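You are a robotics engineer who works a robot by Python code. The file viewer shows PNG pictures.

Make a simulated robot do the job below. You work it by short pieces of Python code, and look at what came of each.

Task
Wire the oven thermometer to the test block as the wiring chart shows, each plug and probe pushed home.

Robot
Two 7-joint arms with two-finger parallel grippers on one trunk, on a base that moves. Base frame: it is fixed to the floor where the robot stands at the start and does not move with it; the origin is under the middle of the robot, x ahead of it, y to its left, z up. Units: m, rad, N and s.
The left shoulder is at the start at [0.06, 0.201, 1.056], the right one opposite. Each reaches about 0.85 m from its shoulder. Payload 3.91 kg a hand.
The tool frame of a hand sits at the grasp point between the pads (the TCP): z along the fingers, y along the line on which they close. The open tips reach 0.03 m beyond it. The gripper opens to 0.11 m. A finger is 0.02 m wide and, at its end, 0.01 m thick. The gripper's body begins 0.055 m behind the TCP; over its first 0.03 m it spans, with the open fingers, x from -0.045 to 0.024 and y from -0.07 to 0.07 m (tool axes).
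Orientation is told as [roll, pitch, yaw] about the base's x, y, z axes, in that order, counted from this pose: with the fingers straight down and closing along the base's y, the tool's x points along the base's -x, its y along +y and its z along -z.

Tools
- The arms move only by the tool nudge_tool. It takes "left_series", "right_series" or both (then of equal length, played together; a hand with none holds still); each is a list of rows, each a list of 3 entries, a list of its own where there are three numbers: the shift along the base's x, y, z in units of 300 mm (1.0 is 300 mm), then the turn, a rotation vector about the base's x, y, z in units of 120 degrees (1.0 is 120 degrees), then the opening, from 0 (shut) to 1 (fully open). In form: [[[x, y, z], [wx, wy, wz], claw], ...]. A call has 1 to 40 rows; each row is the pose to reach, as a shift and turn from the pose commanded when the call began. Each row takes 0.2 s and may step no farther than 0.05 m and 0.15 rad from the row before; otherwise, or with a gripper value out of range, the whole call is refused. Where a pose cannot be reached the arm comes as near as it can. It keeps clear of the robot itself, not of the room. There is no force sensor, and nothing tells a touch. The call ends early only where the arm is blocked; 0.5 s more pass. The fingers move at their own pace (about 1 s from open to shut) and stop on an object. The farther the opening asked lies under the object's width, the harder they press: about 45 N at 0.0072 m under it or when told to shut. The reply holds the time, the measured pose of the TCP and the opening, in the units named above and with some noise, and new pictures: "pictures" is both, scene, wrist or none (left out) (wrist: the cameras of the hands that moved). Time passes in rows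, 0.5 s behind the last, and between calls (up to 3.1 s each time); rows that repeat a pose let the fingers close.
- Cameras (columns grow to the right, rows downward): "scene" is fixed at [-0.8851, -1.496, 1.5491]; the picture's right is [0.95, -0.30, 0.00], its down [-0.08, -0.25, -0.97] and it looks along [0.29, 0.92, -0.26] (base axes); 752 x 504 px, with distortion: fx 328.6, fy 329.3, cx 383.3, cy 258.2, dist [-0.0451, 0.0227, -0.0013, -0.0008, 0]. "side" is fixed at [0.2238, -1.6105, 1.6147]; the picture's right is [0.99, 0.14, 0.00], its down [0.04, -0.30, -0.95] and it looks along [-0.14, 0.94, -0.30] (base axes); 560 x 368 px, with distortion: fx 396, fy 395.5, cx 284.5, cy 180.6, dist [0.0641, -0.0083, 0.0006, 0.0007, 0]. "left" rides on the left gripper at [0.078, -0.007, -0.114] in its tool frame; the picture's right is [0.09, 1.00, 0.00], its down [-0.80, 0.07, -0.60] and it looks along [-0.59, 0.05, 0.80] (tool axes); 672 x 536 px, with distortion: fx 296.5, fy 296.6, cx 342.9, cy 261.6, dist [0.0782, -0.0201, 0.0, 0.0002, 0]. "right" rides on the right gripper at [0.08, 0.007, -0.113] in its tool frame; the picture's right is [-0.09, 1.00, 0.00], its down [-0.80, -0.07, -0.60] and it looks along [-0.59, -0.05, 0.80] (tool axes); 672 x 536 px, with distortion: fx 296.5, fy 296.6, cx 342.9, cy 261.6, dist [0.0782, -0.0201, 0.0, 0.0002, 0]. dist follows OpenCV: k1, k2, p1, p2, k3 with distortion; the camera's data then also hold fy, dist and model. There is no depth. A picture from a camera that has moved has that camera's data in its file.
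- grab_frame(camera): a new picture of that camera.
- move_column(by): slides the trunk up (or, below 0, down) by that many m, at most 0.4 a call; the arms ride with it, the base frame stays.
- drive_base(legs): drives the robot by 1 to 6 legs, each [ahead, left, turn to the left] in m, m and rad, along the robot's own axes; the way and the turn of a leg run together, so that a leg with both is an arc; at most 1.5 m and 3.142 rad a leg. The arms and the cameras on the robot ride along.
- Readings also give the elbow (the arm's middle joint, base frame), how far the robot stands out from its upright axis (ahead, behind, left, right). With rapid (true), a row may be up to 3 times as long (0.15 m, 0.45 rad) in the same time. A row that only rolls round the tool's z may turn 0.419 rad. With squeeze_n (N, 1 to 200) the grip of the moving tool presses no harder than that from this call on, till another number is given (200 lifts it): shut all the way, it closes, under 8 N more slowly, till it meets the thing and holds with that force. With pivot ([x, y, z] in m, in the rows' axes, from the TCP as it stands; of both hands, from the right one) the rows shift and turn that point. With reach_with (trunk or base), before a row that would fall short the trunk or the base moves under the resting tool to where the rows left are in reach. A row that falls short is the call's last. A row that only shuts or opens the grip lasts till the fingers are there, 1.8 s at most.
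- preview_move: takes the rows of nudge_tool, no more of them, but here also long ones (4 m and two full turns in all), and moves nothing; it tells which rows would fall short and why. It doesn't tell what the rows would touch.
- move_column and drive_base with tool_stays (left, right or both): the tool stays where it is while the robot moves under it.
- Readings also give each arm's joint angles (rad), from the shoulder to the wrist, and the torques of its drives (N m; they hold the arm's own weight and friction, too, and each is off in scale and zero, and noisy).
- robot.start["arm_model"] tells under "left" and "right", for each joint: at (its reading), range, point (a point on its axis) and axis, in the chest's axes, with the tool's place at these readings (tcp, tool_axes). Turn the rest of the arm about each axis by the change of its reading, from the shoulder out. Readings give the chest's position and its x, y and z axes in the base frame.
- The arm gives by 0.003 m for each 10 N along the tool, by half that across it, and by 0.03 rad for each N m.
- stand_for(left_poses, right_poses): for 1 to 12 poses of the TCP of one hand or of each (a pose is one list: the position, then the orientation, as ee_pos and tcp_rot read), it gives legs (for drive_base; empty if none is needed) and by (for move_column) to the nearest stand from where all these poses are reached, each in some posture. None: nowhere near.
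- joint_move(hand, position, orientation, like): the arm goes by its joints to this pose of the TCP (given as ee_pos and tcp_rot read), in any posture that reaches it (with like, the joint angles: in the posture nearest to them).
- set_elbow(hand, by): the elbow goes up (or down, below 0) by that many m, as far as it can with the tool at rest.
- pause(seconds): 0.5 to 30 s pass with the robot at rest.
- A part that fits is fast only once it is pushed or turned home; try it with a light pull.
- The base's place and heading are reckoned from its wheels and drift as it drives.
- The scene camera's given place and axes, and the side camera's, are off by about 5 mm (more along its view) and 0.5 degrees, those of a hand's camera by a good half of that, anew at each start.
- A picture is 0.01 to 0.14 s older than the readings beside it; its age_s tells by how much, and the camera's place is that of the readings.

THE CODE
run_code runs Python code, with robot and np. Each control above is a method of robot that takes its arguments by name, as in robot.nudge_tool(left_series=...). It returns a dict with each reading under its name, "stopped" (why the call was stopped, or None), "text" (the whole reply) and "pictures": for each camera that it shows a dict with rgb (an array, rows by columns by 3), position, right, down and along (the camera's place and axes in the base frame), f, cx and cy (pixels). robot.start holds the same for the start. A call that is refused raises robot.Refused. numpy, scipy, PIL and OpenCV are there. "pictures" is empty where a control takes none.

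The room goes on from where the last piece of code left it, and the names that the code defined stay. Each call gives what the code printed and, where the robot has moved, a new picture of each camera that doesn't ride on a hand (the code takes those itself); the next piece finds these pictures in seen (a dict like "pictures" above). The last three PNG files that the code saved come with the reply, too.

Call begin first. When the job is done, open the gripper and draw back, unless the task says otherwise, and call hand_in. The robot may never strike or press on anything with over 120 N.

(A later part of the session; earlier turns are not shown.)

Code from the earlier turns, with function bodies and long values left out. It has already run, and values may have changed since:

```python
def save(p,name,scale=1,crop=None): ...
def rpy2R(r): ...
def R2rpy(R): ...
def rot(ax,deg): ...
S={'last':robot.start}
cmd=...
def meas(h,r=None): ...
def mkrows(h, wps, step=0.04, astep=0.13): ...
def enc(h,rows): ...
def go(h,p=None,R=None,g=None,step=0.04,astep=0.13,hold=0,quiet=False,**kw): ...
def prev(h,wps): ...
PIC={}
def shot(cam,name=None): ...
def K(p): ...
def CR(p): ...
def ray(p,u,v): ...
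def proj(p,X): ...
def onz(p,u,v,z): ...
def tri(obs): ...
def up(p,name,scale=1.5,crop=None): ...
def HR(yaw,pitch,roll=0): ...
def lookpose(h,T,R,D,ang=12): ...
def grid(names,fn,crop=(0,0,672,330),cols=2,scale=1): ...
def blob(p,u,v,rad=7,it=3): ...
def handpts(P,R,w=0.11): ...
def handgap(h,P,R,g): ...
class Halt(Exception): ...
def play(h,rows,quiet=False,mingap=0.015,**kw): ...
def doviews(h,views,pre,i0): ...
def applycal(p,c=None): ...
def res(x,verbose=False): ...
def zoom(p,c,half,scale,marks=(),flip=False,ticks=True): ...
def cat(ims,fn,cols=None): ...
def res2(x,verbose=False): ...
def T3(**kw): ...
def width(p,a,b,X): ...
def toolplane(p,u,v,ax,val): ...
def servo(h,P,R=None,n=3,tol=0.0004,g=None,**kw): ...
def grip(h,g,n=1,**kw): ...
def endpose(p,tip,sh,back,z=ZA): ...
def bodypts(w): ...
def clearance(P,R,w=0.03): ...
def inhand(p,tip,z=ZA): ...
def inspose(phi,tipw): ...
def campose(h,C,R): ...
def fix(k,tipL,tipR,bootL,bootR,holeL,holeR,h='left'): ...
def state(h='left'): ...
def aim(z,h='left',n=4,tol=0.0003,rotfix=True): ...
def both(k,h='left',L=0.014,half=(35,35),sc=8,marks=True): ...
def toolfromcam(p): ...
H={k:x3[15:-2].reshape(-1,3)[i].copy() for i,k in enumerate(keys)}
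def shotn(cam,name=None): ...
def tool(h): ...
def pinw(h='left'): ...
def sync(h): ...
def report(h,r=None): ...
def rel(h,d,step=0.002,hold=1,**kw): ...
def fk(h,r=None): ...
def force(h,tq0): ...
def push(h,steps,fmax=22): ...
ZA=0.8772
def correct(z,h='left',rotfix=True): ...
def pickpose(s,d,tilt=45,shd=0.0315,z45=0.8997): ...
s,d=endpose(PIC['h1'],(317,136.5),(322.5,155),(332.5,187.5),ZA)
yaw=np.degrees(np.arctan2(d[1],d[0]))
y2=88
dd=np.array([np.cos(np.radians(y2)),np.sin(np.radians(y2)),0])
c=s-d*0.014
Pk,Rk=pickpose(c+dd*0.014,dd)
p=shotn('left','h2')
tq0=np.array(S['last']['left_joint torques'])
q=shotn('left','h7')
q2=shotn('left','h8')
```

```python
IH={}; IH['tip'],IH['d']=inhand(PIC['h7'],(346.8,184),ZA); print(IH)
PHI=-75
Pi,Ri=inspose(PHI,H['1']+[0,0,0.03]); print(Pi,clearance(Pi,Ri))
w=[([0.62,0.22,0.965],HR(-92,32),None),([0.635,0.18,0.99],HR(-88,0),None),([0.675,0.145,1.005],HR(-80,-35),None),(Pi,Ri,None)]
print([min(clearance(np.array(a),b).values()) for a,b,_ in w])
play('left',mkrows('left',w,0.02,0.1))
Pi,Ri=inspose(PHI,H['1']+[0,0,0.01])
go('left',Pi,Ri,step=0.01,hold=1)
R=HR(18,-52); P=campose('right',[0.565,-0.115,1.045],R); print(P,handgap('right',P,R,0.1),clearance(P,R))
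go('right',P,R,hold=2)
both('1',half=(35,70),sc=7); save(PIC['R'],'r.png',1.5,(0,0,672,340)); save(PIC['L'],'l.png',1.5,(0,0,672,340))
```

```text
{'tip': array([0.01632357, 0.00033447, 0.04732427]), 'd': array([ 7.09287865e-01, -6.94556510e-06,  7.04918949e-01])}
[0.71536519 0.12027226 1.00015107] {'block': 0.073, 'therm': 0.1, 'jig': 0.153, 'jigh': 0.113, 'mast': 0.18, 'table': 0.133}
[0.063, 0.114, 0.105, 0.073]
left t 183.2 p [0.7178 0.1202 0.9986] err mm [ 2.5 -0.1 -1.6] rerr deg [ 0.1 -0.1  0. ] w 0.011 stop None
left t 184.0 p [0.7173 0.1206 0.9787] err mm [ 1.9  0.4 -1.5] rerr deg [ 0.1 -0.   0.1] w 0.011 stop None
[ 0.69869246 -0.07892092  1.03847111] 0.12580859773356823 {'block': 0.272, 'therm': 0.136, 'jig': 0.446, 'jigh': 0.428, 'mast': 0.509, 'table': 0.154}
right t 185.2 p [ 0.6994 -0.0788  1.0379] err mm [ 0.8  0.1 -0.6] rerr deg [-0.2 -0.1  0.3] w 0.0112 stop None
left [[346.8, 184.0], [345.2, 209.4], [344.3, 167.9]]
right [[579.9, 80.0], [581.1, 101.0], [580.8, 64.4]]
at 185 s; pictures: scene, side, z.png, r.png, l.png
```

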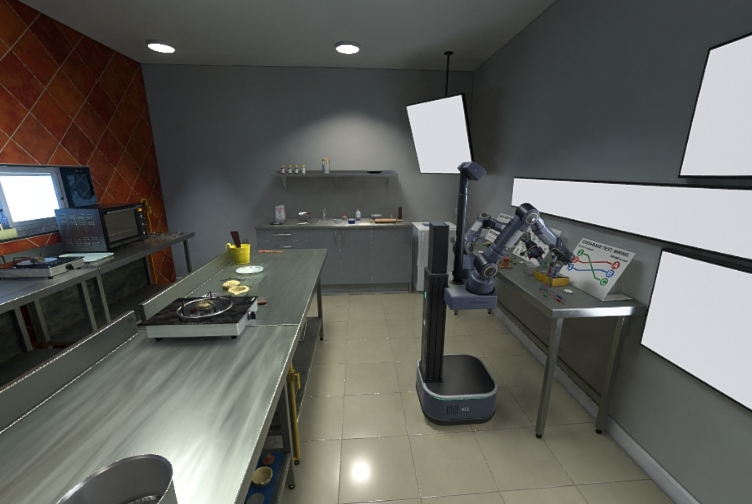

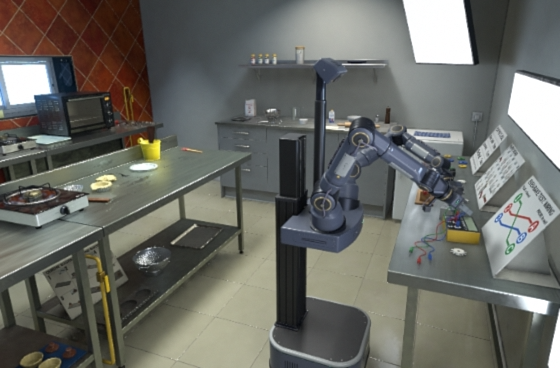

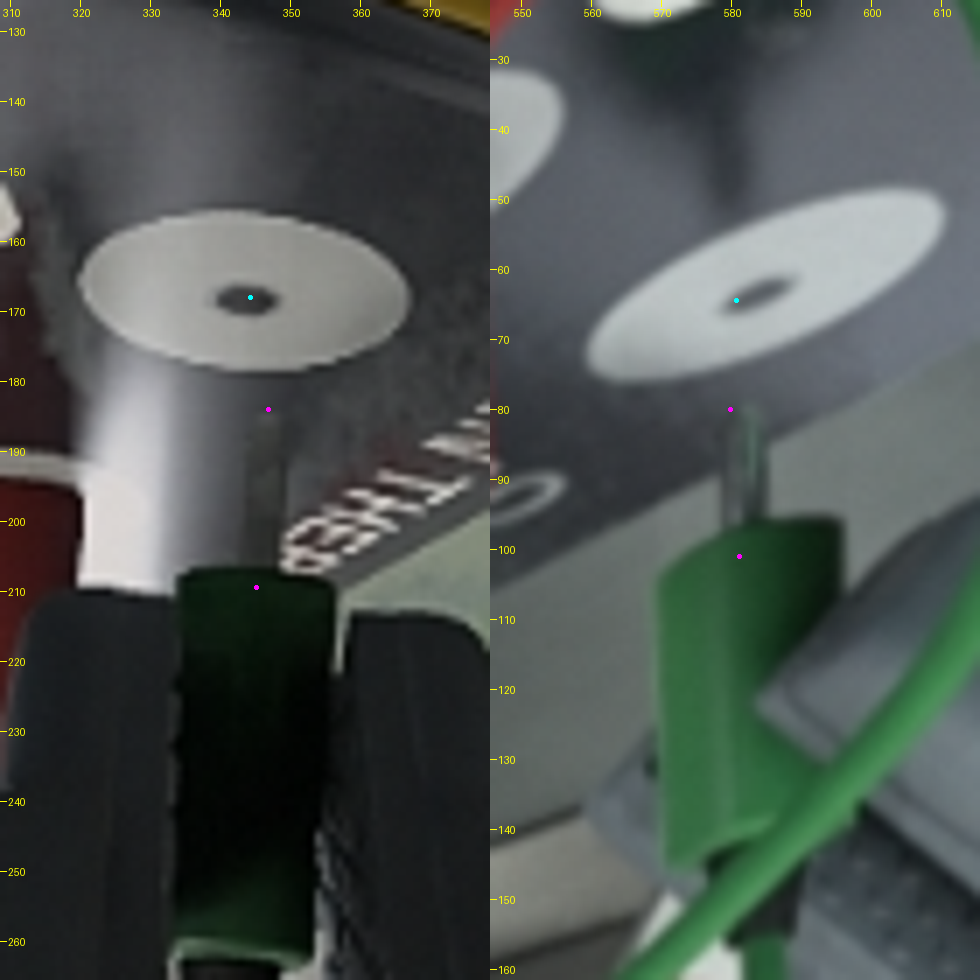

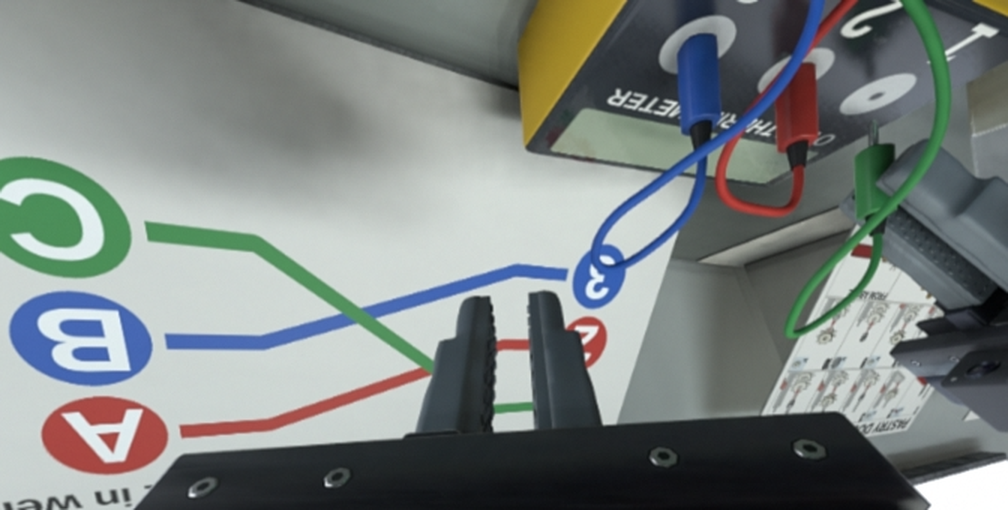

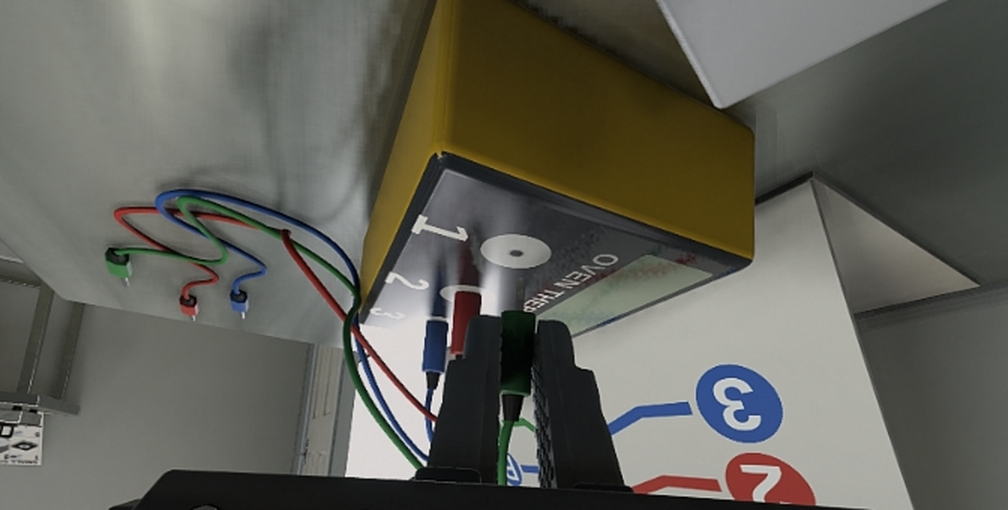

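```python
fix('1',(346.8,184),(581.5,79),(340.2,280),(584.3,155.7),(343.7,168.4),(583.6,63.7))
correct(0.003)
both('1',marks=False)
```

```text
tip-hole mm [2.13 0.58 8.52] tip vs model [-0.4  0.5 -0. ] hole vs model [-0.8  0.8  0.5] [array([-0.4, -0.5]), array([-0.4,  0.6])] [array([-0.4, -0.6]), array([-0.5,  0.7])]
dir deg [-0.19  1.48] len 0.051 [array([-0.2, -0.7]), array([-0.2,  0.6])]
shift [-2.1 -0.6 -5.5] turn [-1.5 -0.2 -0. ]
left t 186.0 p [0.7136 0.122  0.9729] err mm [ 0.5  1.1 -1.1] rerr deg [ 0.2 -0.1 -0. ] w 0.011 stop None
left [[346.4, 183.5], [344.7, 209.1], [348.4, 179.1]]
right [[585.6, 67.5], [586.9, 89.0], [583.1, 64.3]]
at 186 s; pictures: scene, side, z.png
```

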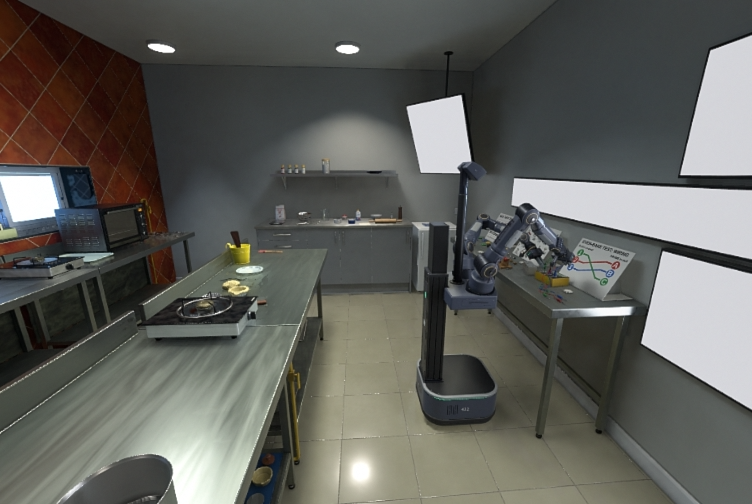

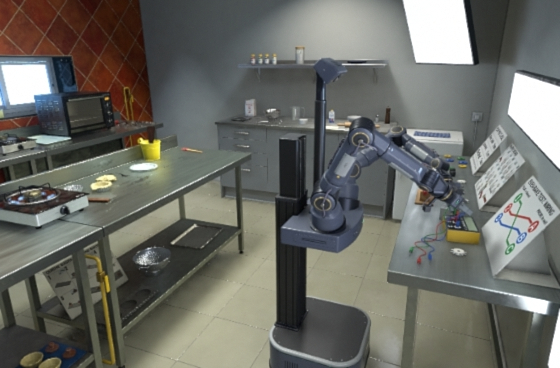

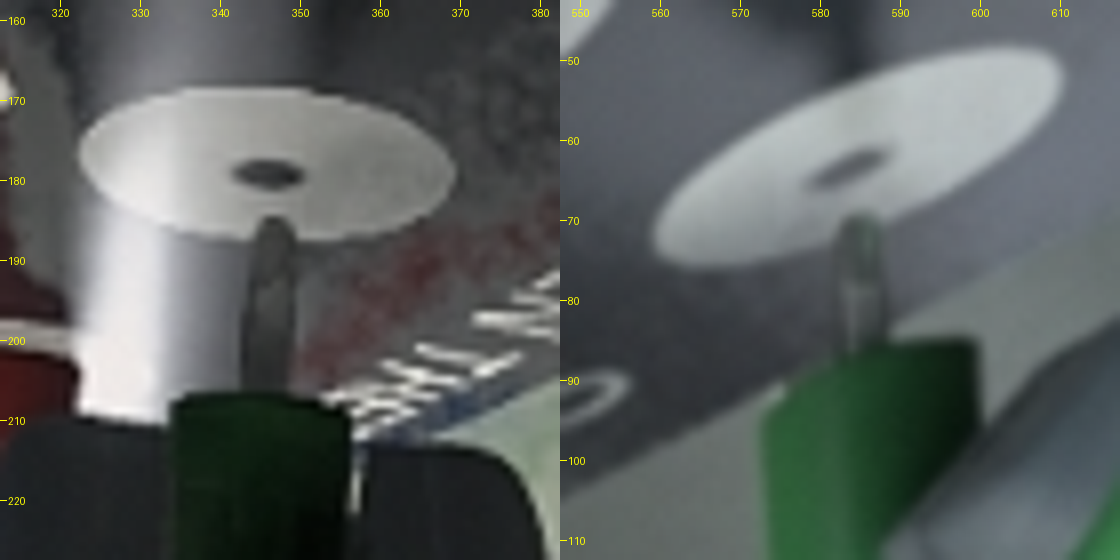

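```python
fix('1',(346.6,184.2),(584.8,68.3),None,None,(346.0,179.2),(583.5,63.6))
correct(0.0015,rotfix=False)
tq0=np.array(S['last']['left_joint torques'])
push('left',[3,3],fmax=6)
both('1',marks=False)
```

```text
tip-hole mm [0.14 0.95 3.  ] tip vs model [ 0.3 -0.3  0.3] hole vs model [-1.8 -0.1  0.6] [array([0.1, 0.1]), array([ 0.1, -0.1])] [array([0.2, 0.2]), array([ 0.2, -0.3])]
shift [-0.1 -1.  -1.5] turn [-0.  0.  0.]
left t 186.7 p [0.7135 0.1205 0.9722] err mm [ 0.5  0.6 -0.4] rerr deg [0.2 0.1 0. ] w 0.011 stop None
depth [ 0.7  0.1 -2.6] F [-0.1  0.2  0.3]
depth [ 1.7  1.4 -3.7] F [-0.2  0.7  0.7]
left [[346.7, 184.3], [344.9, 209.9], [342.3, 191.3]]
right [[581.8, 59.7], [583.1, 81.0], [583.3, 63.3]]
at 188 s; pictures: scene, side, z.png
```

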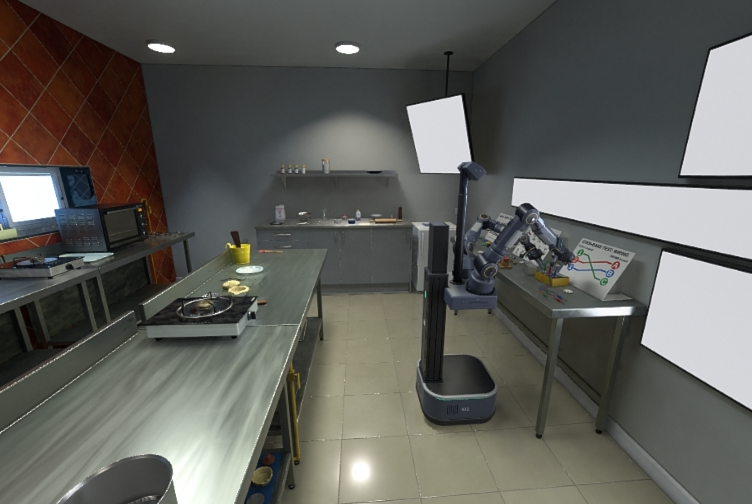

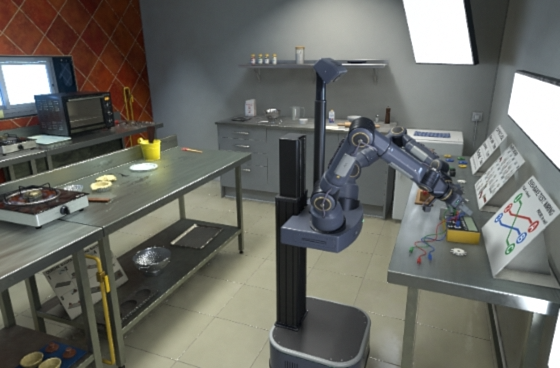

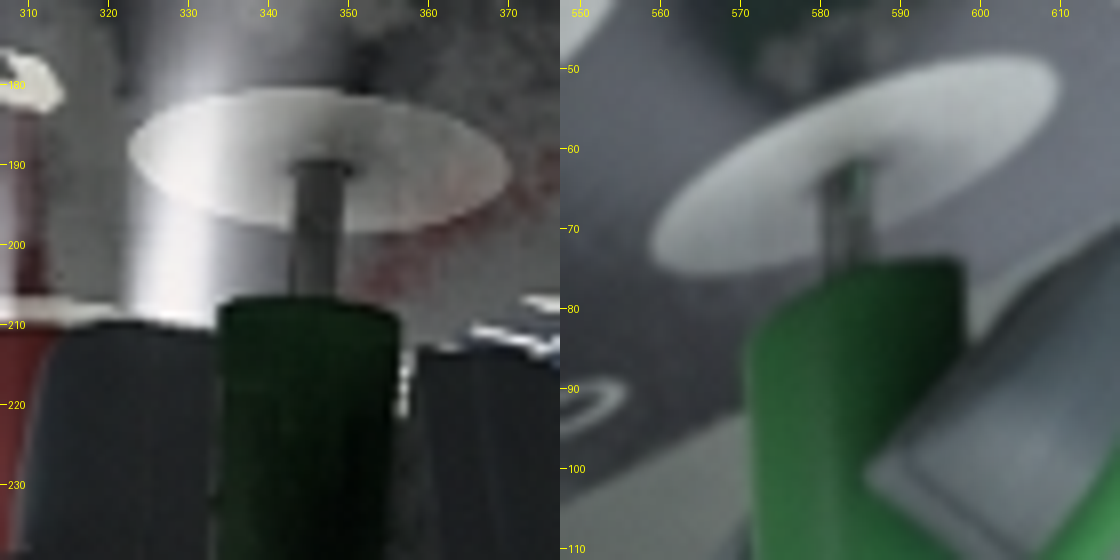

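```python
push('left',[3,3,2,2,2,2,2,1.5,1.5],fmax=15)
both('1',marks=False,half=(35,45))
```

```text
depth [ 1.  -1.7 -6.9] F [0.2 1.5 1.9]
depth [ 1.2  1.6 -9. ] F [ 1.3 -0.4  2.9]
depth [  1.5   0.  -10.4] F [0.7 1.8 5.7]
depth [  0.7   0.  -11.5] F [2.6 1.1 7.6]
depth [  1.6  -0.4 -12.4] F [0.8 1.4 6. ]
depth [  1.4   0.7 -13.9] F [2.  1.7 8.8]
depth [  0.7   0.6 -14.1] F [ 0.1  2.3 13. ]
depth [  0.8   0.6 -14. ] F [-0.7  3.3 15.6]
left [[346.7, 184.3], [344.9, 209.9], [343.2, 210.0]]
right [[580.6, 43.1], [582.1, 64.4], [582.4, 63.5]]
at 193 s; pictures: scene, side, z.png
```

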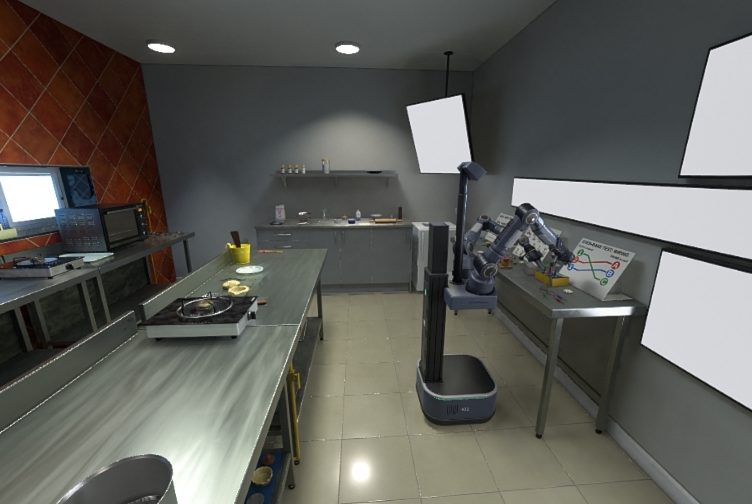

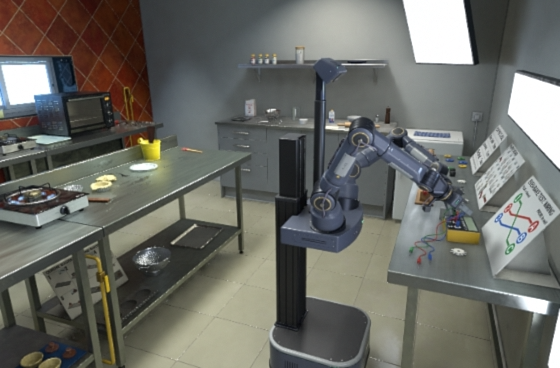

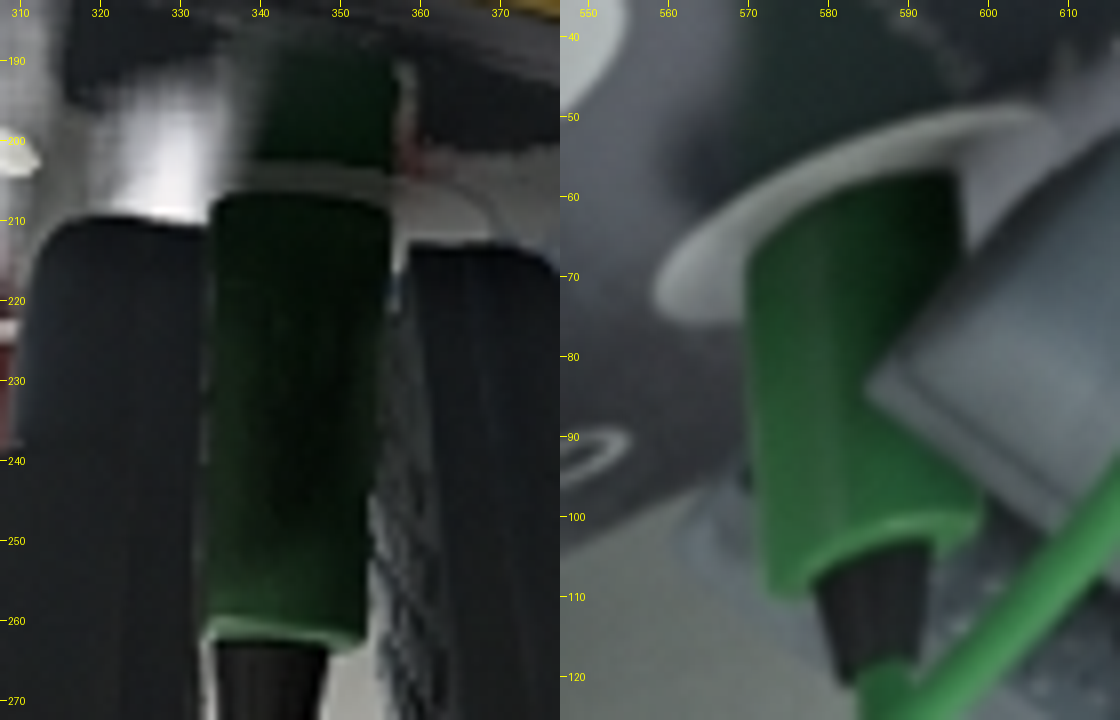

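```python
push('left',[-5,-2.5,-1.5,1.8])
grip('left',0.15); grip('left',0.26)
R=cmd['left']['R']
go('left',cmd['left']['p']-R[:,2]*0.045,step=0.01)
go('left',cmd['left']['p']+[-0.02,0.05,0.05],step=0.02,hold=1)
p=shotn('left','plugs'); save(p,'l.png',2,(0,0,672,340))
go('right',[0.62,-0.14,1.10],HR(0,-25))
go('right',[0.60,-0.10,1.10],HR(-13,0),1.0,hold=4)
p=shotn('right','sv1'); save(p,'r.png',2,(0,0,672,340))
```

```text
depth [  1.3  -0.4 -14.7] F [ 1.2 -1.4  3.7]
depth [  1.7   0.1 -14.5] F [ 3.2 -1.9  0. ]
depth [ -0.3  -0.2 -15.1] F [ 0.7 -0.5 -1.3]
depth [ -0.3  -0.2 -15.2] F [-0.1 -0.1 -0.8]
left t 196.3 p [0.7133 0.1218 0.9544] err mm [ 0.3  1.9 -1.9] rerr deg [ 0.1  0.2 -0. ] w 0.0159 stop None
left t 197.1 p [0.7135 0.1222 0.9547] err mm [ 0.5  2.3 -1.6] rerr deg [ 0.1  0.3 -0. ] w 0.0292 stop None
left t 198.6 p [0.7046 0.1538 0.9863] err mm [-0.   2.3 -0.8] rerr deg [ 0.1  0.1 -0.1] w 0.0292 stop None
left t 200.0 p [0.6878 0.2032 1.0353] err mm [ 3.2  1.6 -1.9] rerr deg [0.1 0.1 0. ] w 0.0292 stop None
right t 201.5 p [ 0.6198 -0.1417  1.0983] err mm [-0.2 -1.7 -1.7] rerr deg [ 0.  -0.2  0.1] w 0.0112 stop None
right t 203.1 p [ 0.6012 -0.1006  1.0977] err mm [ 1.2 -0.6 -2.3] rerr deg [-0.  -0.2  0. ] w 0.1093 stop None
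at 203 s; pictures: scene, side, l.png, r.png
```

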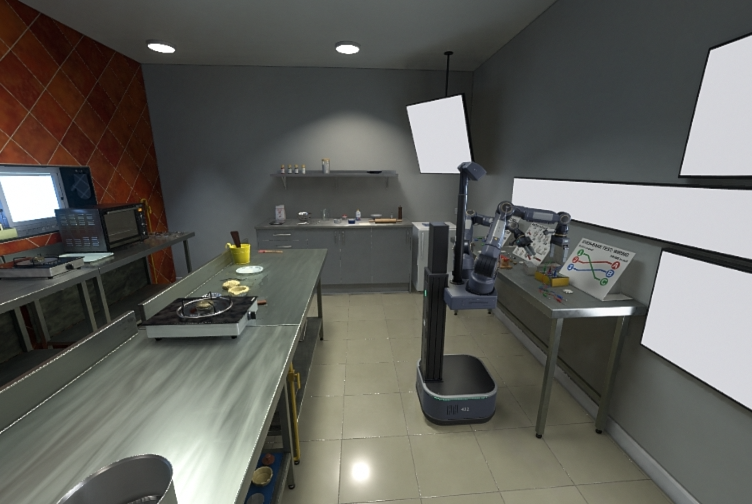

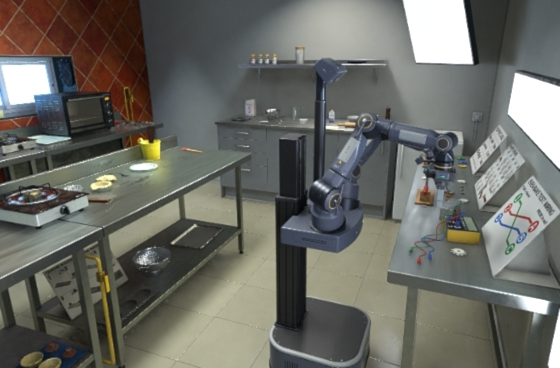

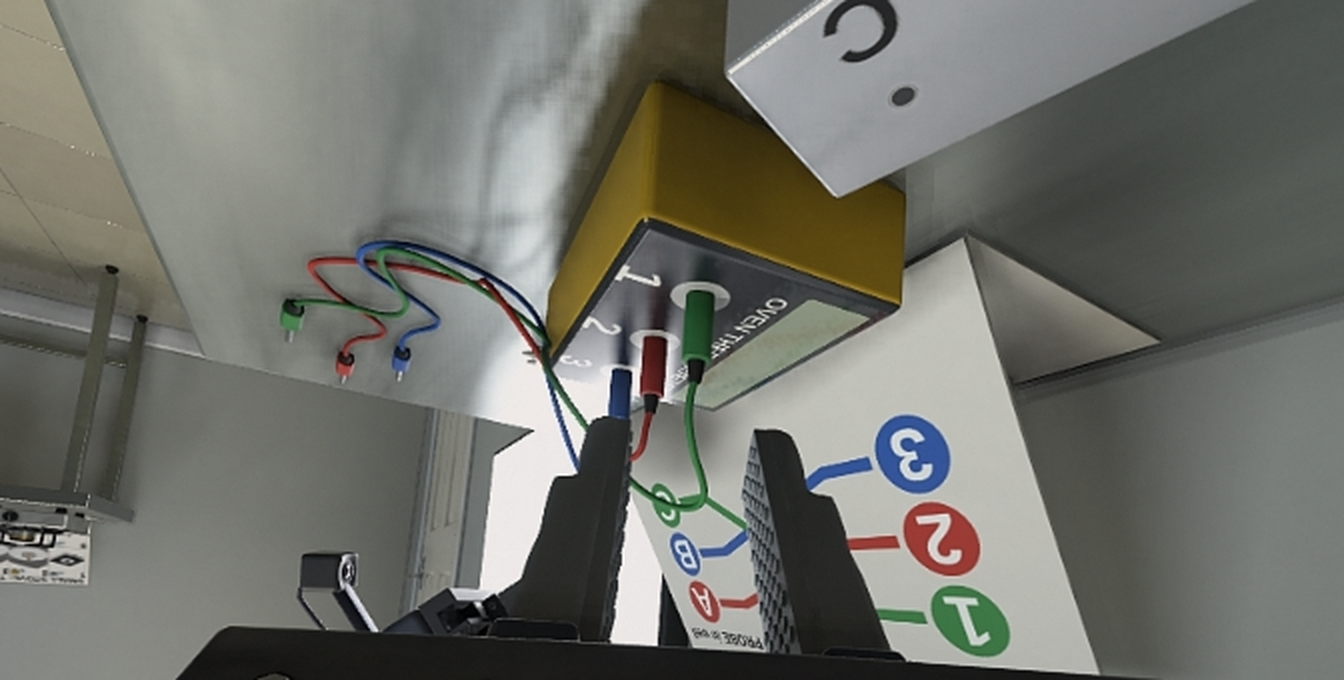

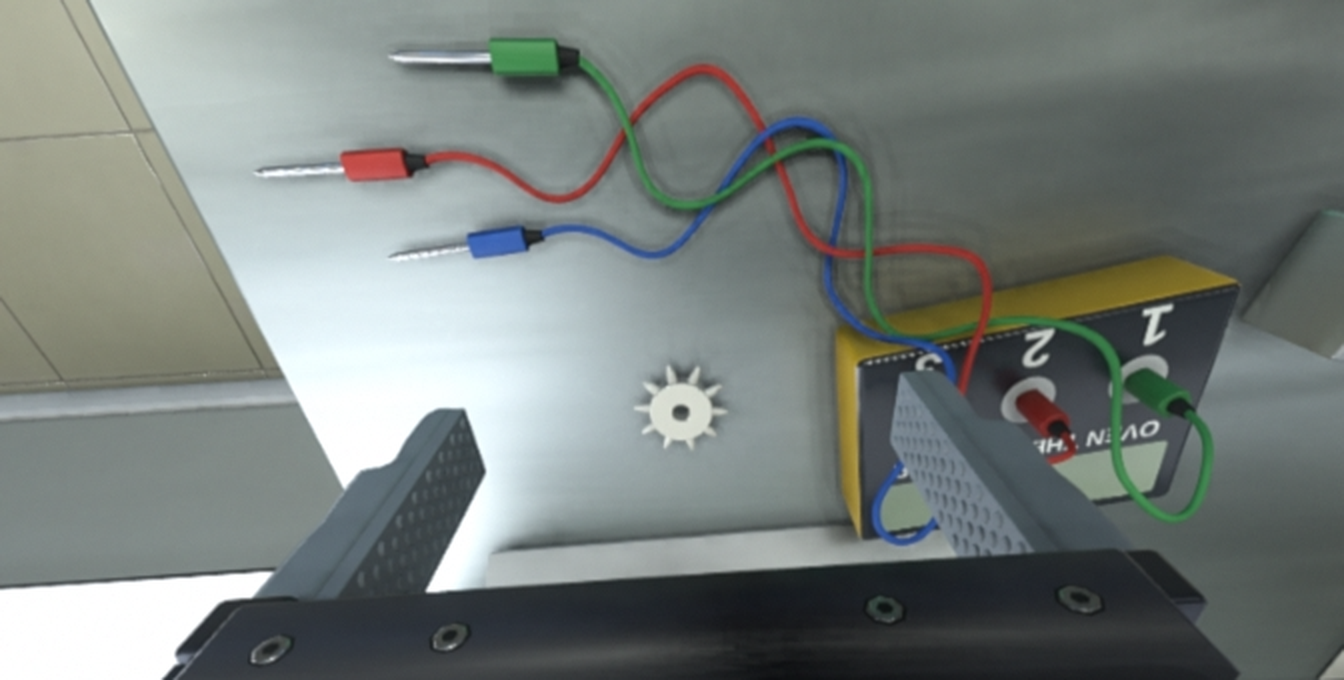

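```python
p=PIC['sv1']
PR={}
for c,(a,b,e) in dict(g=((389,57),(492,57),(558,58)),r=((254,174),(343,167),(408,163)),b=((388,258),(470,246),(524,240))).items():
    PR[c]=endpose(p,np.array(a)/2,np.array(b)/2,np.array(e)/2,ZA)
go('right',[0.52,-0.25,1.17],HR(-13,0),0.1)
go('right',[0.42,-0.42,1.2],HR(-25,0))
s,d=PR['g']; Pk,Rk=pickpose(s,d); print(Pk,clearance(Pk,Rk))
w=[([0.62,0.17,1.10],HR(-40,-10),0.35),([0.56,0.03,1.10],HR(20,10),None),([0.52,-0.11,1.03],HR(70,20),None)]
prev('left',[(a,b) for a,b,_ in w]+[(Pk+[0,0,0.06],Rk),(Pk,Rk)])
```

```text
tip [ 0.4925 -0.1962  0.8772] sh [ 0.5049 -0.1544  0.8772] back [ 0.5133 -0.1275  0.8772] yaw -106.8 len 0.0436 0.0282
tip [ 0.5116 -0.2813  0.8772] sh [ 0.5205 -0.2405  0.8772] back [ 0.5274 -0.2109  0.8772] yaw -102.7 len 0.0418 0.0304
tip [ 0.5599 -0.2444  0.8772] sh [ 0.5667 -0.2019  0.8772] back [ 0.572  -0.1745  0.8772] yaw -99.9 len 0.043 0.0279
right t 204.6 p [ 0.5182 -0.2503  1.17  ] err mm [-1.8 -0.3 -0. ] rerr deg [-0.  -0.3  0.1] w 0.0116 stop None
right t 206.2 p [ 0.4198 -0.4208  1.1988] err mm [-0.2 -0.8 -1.2] rerr deg [ 0.1 -0.5  0.1] w 0.0116 stop None
[ 0.51398143 -0.12424525  0.8997    ] {'block': 0.198, 'therm': 0.068, 'jig': 0.347, 'jigh': 0.327, 'mast': 0.424, 'table': 0.037}
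every row is in reach
at 206 s; pictures: scene, side
```

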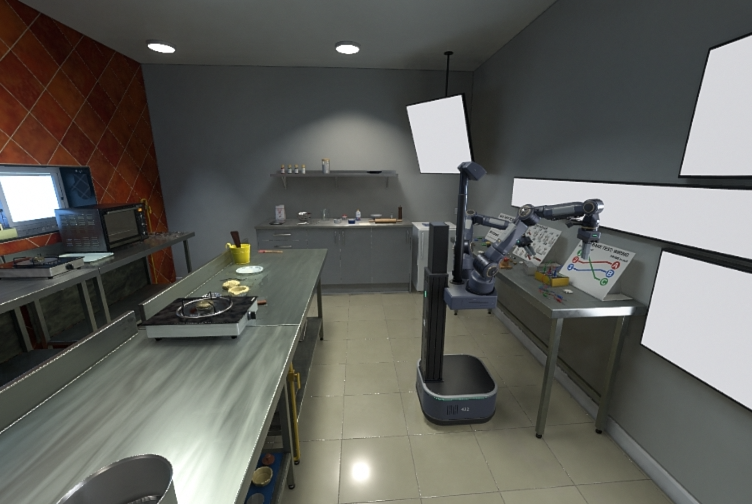

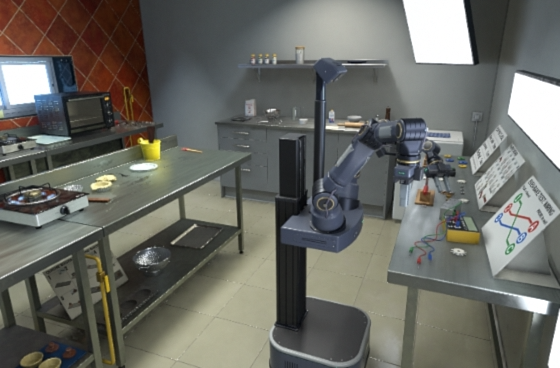

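```python
play('left',mkrows('left',w)); print(S['last']['left_joint angles'],S['last']['left_elbow'])
go('left',hold=1)
p=shotn('left','q0'); save(p,'l.png',2,(0,0,672,340))
go('left',Pk+[0,0,0.05],Rk,0.3,step=0.025,hold=1); print(S['last']['left_joint angles'],S['last']['left_elbow'])
p=shotn('left','h1')
zoom(p,(340,200),(130,110),4,[(*u,'magenta') for u in proj(p,[s,s+d*0.043,s-d*0.028])]).save('z.png')
```

```text
left t 211.5 p [ 0.5214 -0.1103  1.0308] err mm [ 1.4 -0.3  0.8] rerr deg [ 0.2  0.1 -0.1] w 0.0379 stop None
[-0.483, 0.894, 0.478, 1.325, -0.396, 1.051, 2.477] [0.4713, 0.2537, 1.2999]
left t 211.9 p [ 0.5216 -0.1104  1.0308] err mm [ 1.6 -0.4  0.8] rerr deg [ 0.1  0.  -0.2] w 0.0379 stop None
left t 213.3 p [ 0.5155 -0.1247  0.9488] err mm [ 1.6 -0.5 -0.9] rerr deg [ 0.2 -0.2  0.1] w 0.033 stop None
[-0.18, 1.028, 0.621, 1.62, -0.305, 0.422, 2.276] [0.5354, 0.2941, 1.2376]
at 213 s; pictures: scene, side, l.png, z.png
```

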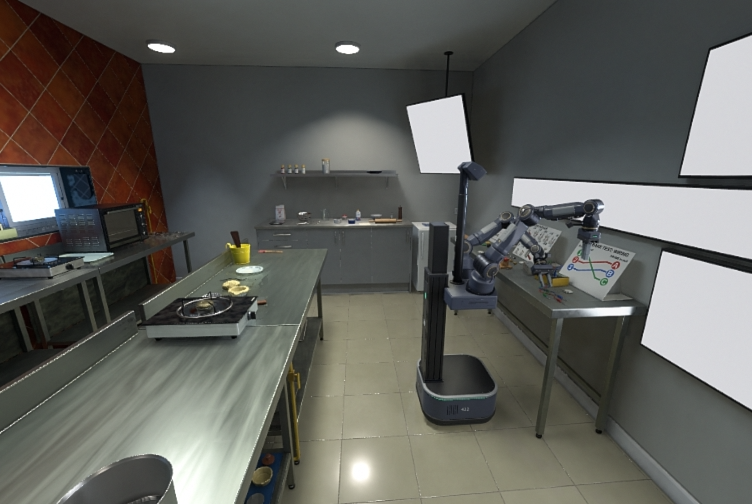

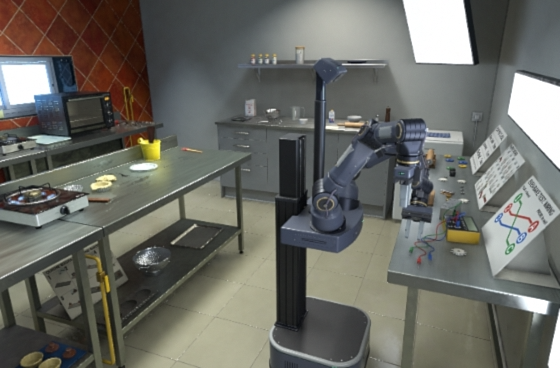

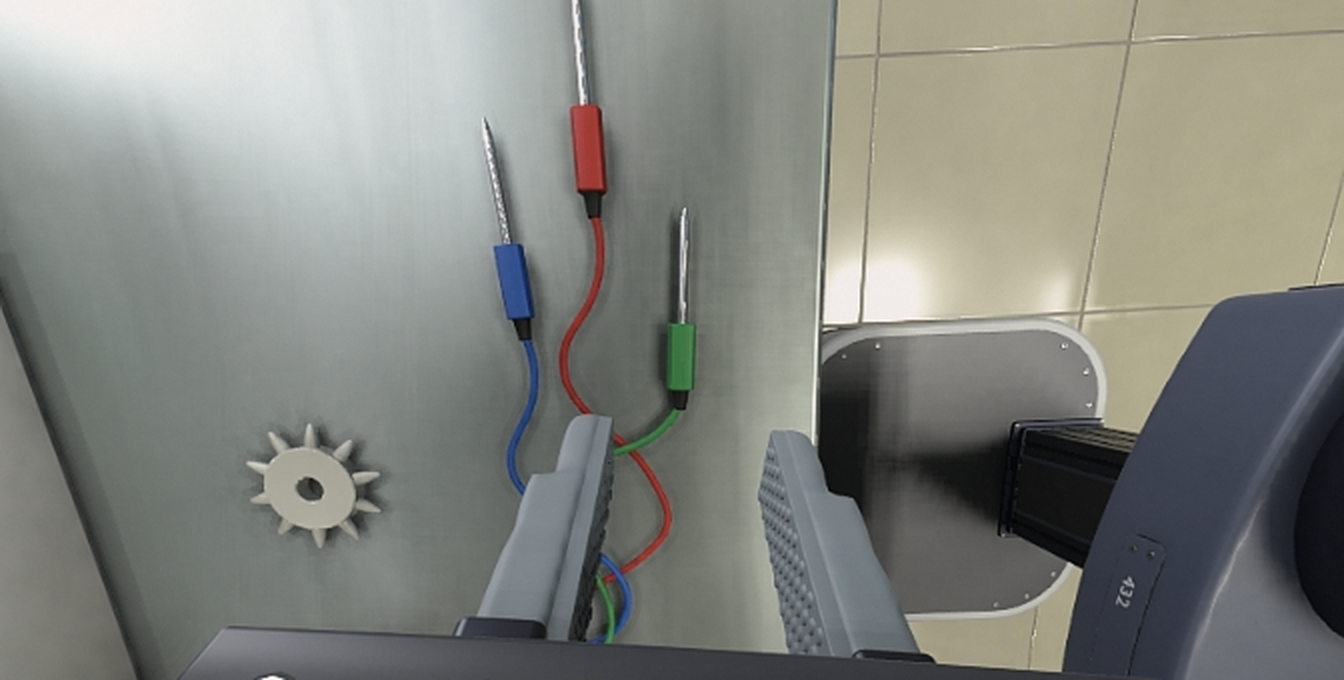

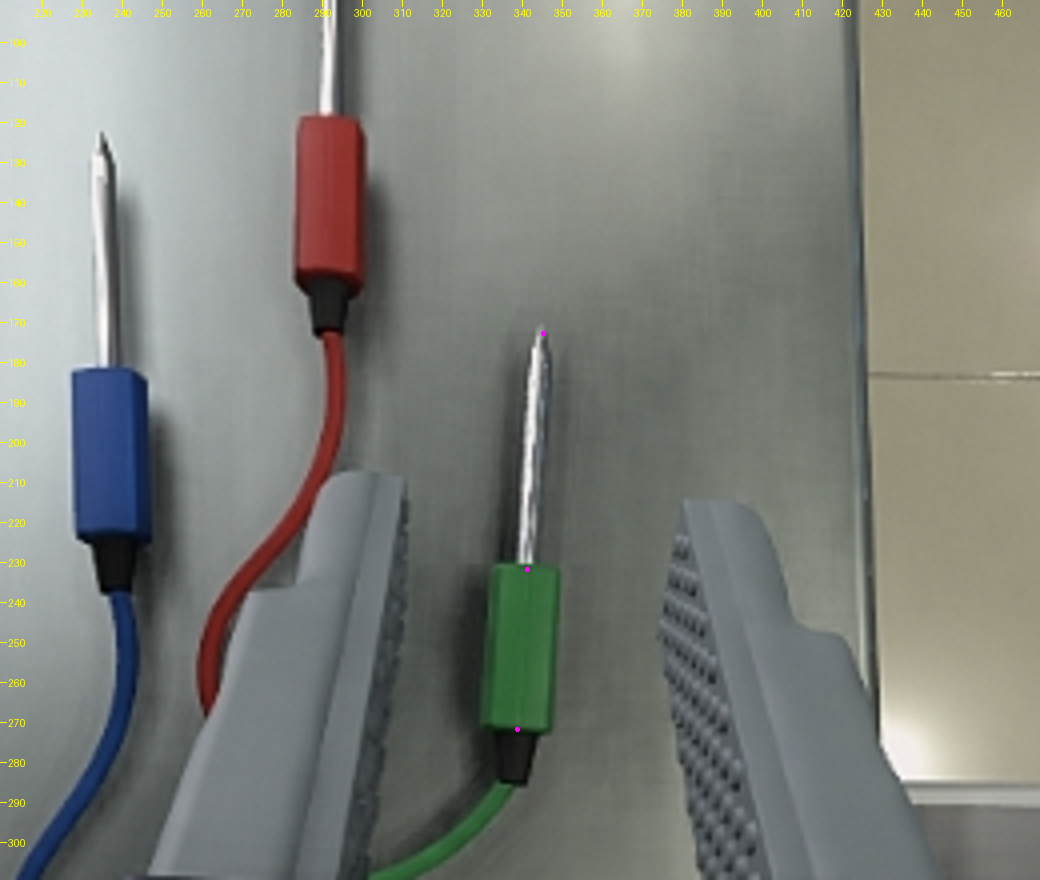

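```python
ZP=0.8765
def descend_pick(s,d,p,g=0.25,dz=0.0):
    Pk,Rk=pickpose(s,d); P,R=p['tool']
    tgt=cmd['left']['p']+(Pk-P); tgt[2]=0.8997+dz
    go('left',tgt+[0,0,0.012],Rk,g,step=0.012,hold=1)
    global tq0; tq0=np.array(S['last']['left_joint torques'])
    go('left',tgt+[0,0,0.003],Rk,step=0.005); rel('left',[0,0,-3]); print('F',np.round(force('left',tq0),1))
s,d=endpose(PIC['h1'],(344.7,170),(340.9,231.3),(338.7,271.5),ZP)
descend_pick(s,d,PIC['h1'])
q0=shotn('left','h6')
grip('left',0.0); grip('left',0.0,2)
q=shotn('left','h7')
go('left',cmd['left']['p']+[0,0,0.03],step=0.01,hold=1)
q2=shotn('left','h8')
cat([zoom(a,(340,215),(45,90),4) for a in(q0,q,q2)],'z.png')
```

```text
tip [ 0.4923 -0.1981  0.8765] sh [ 0.5051 -0.155   0.8765] back [ 0.5129 -0.128   0.8765] yaw -106.4 len 0.0449 0.0282
left t 214.7 p [ 0.5167 -0.1253  0.912 ] err mm [ 4.3 -0.9  0.3] rerr deg [ 0.2  0.  -0.4] w 0.027 stop None
left t 215.5 p [ 0.5138 -0.1238  0.9028] err mm [1.4 0.6 0.1] rerr deg [0.4 0.1 0.2] w 0.027 stop None
left t 216.2 p [ 0.5138 -0.1243  0.8995] err mm [ 1.4  0.1 -0.2] rerr deg [0.3 0.  0.1] w 0.027 stop None
F [-0.4  1.   1.3]
left t 217.2 p [ 0.5141 -0.1241  0.8996] err mm [ 1.6  0.2 -0.1] rerr deg [0.3 0.1 0.1] w 0.0111 stop None
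left t 217.7 p [ 0.5141 -0.1241  0.8996] err mm [ 1.6  0.2 -0.1] rerr deg [0.3 0.1 0.1] w 0.0111 stop None
left t 218.8 p [ 0.5137 -0.1235  0.9294] err mm [ 1.3  0.8 -0.3] rerr deg [0.3 0.  0.1] w 0.0111 stop None
at 219 s; pictures: scene, side, z.png
```

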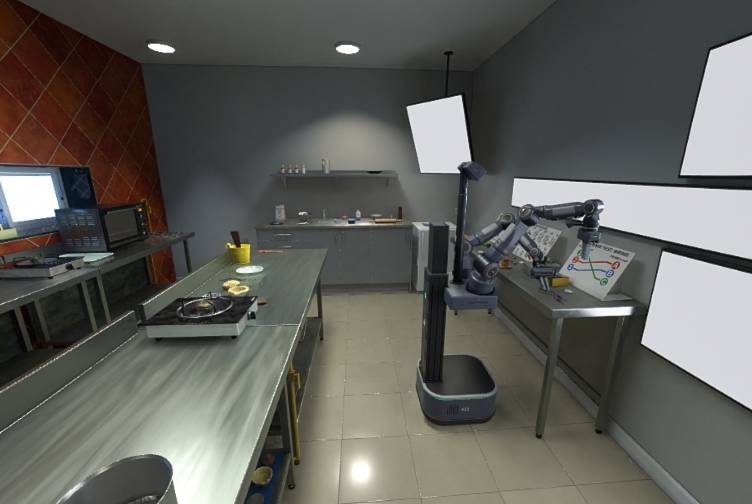

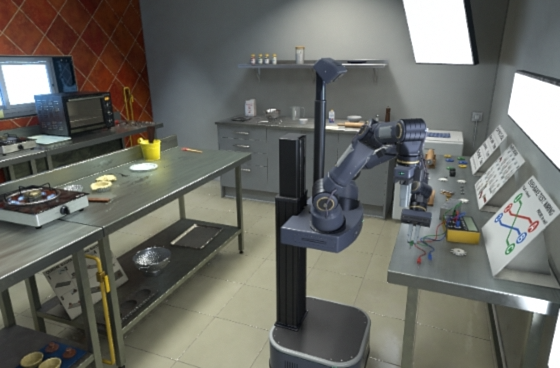

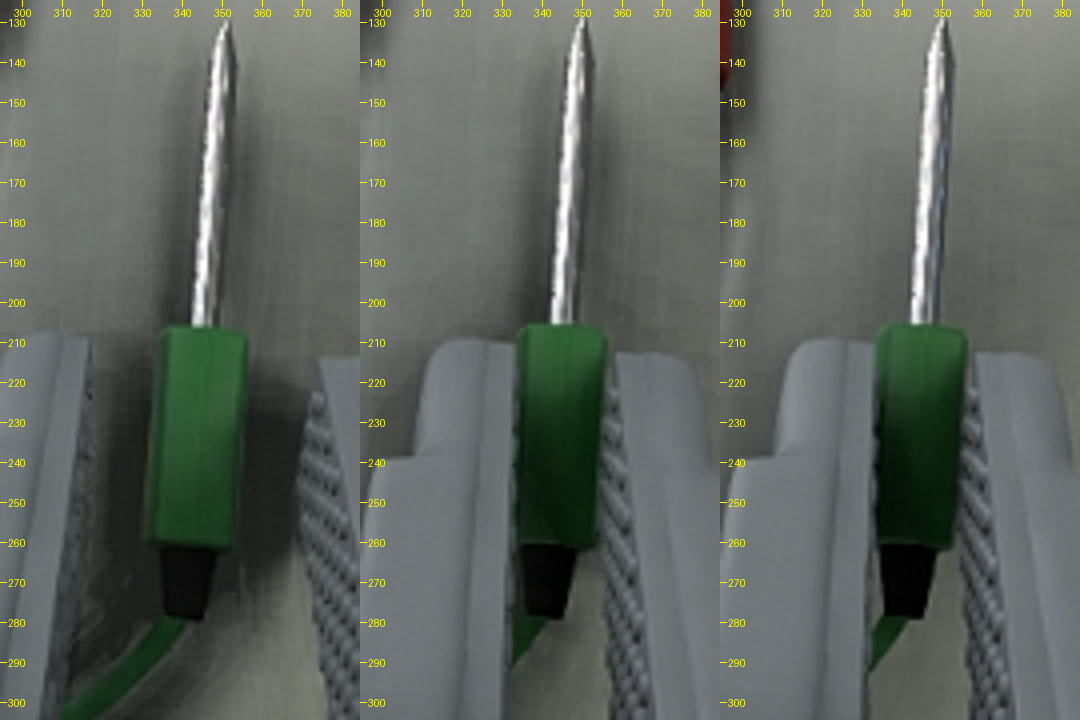

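```python
IH={}; IH['tip'],IH['d']=inhand(PIC['h7'],(350.2,127.8),ZP); print(IH)
w=[([0.51,-0.10,0.975],HR(60,35),None),([0.51,-0.02,1.01],HR(20,15),None),([0.53,0.07,1.03],HR(-15,0),None)]
play('left',mkrows('left',w,0.02,0.1))
go('right',[0.50,-0.24,1.12],HR(15,-25),hold=1)
p=shotn('right'); save(p,'r.png',2,(0,0,672,340))
p=shotn('left'); save(p,'l.png',1.5,(0,0,672,340))
```

```text
{'tip': array([0.03867979, 0.00031525, 0.07084155]), 'd': array([7.10735398e-01, 1.27103396e-05, 7.03459447e-01])}
left t 222.9 p [0.5299 0.0704 1.0306] err mm [-0.1  0.4  0.6] rerr deg [ 0.2 -0.1 -0.2] w 0.0111 stop None
right t 224.6 p [ 0.4992 -0.2405  1.1183] err mm [-0.8 -0.5 -1.7] rerr deg [-0.2  0.1  0. ] w 0.0116 stop None
at 225 s; pictures: scene, side, r.png, l.png
```

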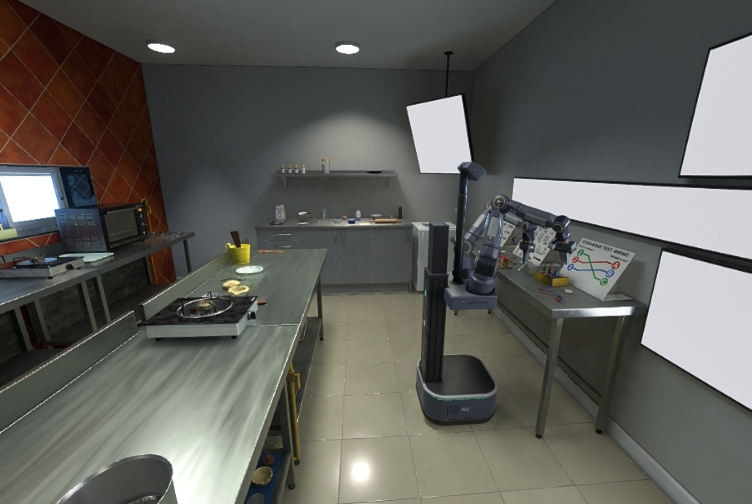

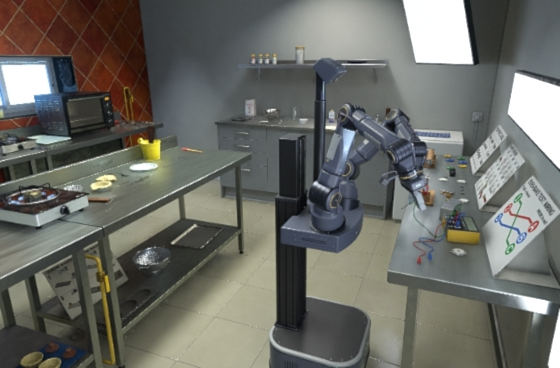

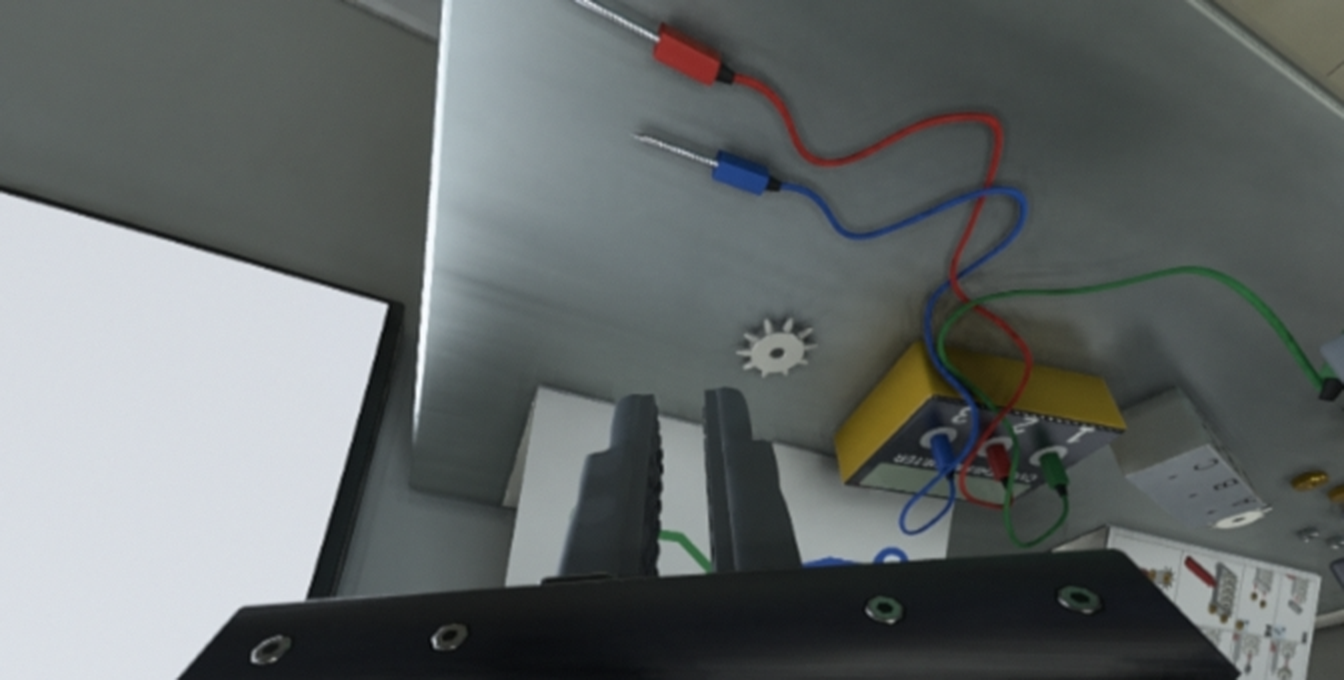

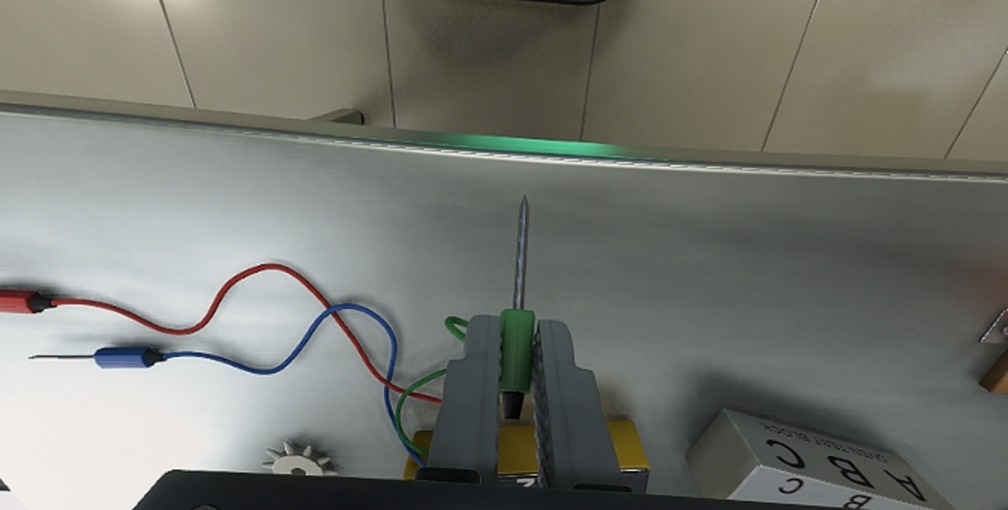

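```python
PHI=-30
Pi,Ri=inspose(PHI,H['C']+[0,0,0.03]); print(Pi,clearance(Pi,Ri),clearance(Pi-[0,0,0.08],Ri))
w=[([0.60,0.16,1.045],HR(-25,-30),None),([0.66,0.21,1.045],HR(-30,-45),None),(Pi,Ri,None)]
print([min(clearance(np.array(a),b).values()) for a,b,_ in w])
play('left',mkrows('left',w,0.02,0.1)); print(S['last']['left_joint angles'],S['last']['left_elbow'],S['last']['left_joint torques'])
Pi,Ri=inspose(PHI,H['C']+[0,0,0.012])
go('left',Pi,Ri,step=0.01,hold=1)
R=HR(25,-45); P=campose('right',[0.58,0.02,1.11],R); print(P,handgap('right',P,R,0.1),clearance(P,R))
go('right',[0.60,-0.08,1.12],HR(20,-38))
go('right',P,R,hold=2)
def both(k,h='left',L=0.014,half=(35,35),sc=8,marks=True,dv=0.4):
    ims=[]; t,d=pinw(h); ho=IH.get('hole',H[k])
    for cam in('left','right'):
        p=shotn(cam,cam[0].upper()); uv=proj(p,[t,t-d*L,ho])
        ims.append(zoom(p,uv[2]+[0,half[1]*dv],half,sc,[(*uv[0],'magenta'),(*uv[1],'magenta'),(*uv[2],'cyan')] if marks else [])); print(cam,np.round(uv,1).tolist())
    cat(ims,'z.png')
both('C',L=0.045,half=(40,95),sc=6,dv=0.85); save(PIC['R'],'r.png',1.5,(0,0,672,340)); save(PIC['L'],'l.png',1.5,(0,0,672,340))
```

```text
[0.70779597 0.22641435 1.03799101] {'block': 0.137, 'therm': 0.157, 'jig': 0.164, 'jigh': 0.106, 'mast': 0.166, 'table': 0.171} {'block': 0.067, 'therm': 0.097, 'jig': 0.096, 'jigh': 0.071, 'mast': 0.156, 'table': 0.091}
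[0.184, 0.137, 0.106]
left t 228.4 p [0.7074 0.2269 1.0359] err mm [-0.4  0.5 -2.1] rerr deg [ 0.1 -0.  -0. ] w 0.0111 stop None
[0.572, 0.335, 0.74, 2.004, -1.25, 0.328, 0.731] [0.3838, 0.4881, 1.3382] [-3.23, -10.38, 4.15, -5.39, -0.2, -0.7, 0.07]
left t 229.8 p [0.7082 0.2276 1.0205] err mm [0.4 1.2 0.6] rerr deg [0.  0.  0.1] w 0.0111 stop None
[0.70664361 0.07133124 1.08666548] 0.04808883852780114 {'block': 0.212, 'therm': 0.183, 'jig': 0.351, 'jigh': 0.314, 'mast': 0.372, 'table': 0.22}
right t 231.5 p [ 0.5997 -0.0807  1.1178] err mm [-0.3 -0.7 -2.2] rerr deg [-0.2 -0.3  0.2] w 0.0116 stop None
right t 233.1 p [0.7089 0.0719 1.0839] err mm [ 2.2  0.6 -2.7] rerr deg [-0.  -0.2  0.2] w 0.0116 stop None
left [[350.2, 127.8], [345.2, 207.4], [349.2, 106.6]]
right [[500.7, 65.1], [508.0, 122.4], [498.5, 48.8]]
at 233 s; pictures: scene, side, z.png, r.png, l.png
```

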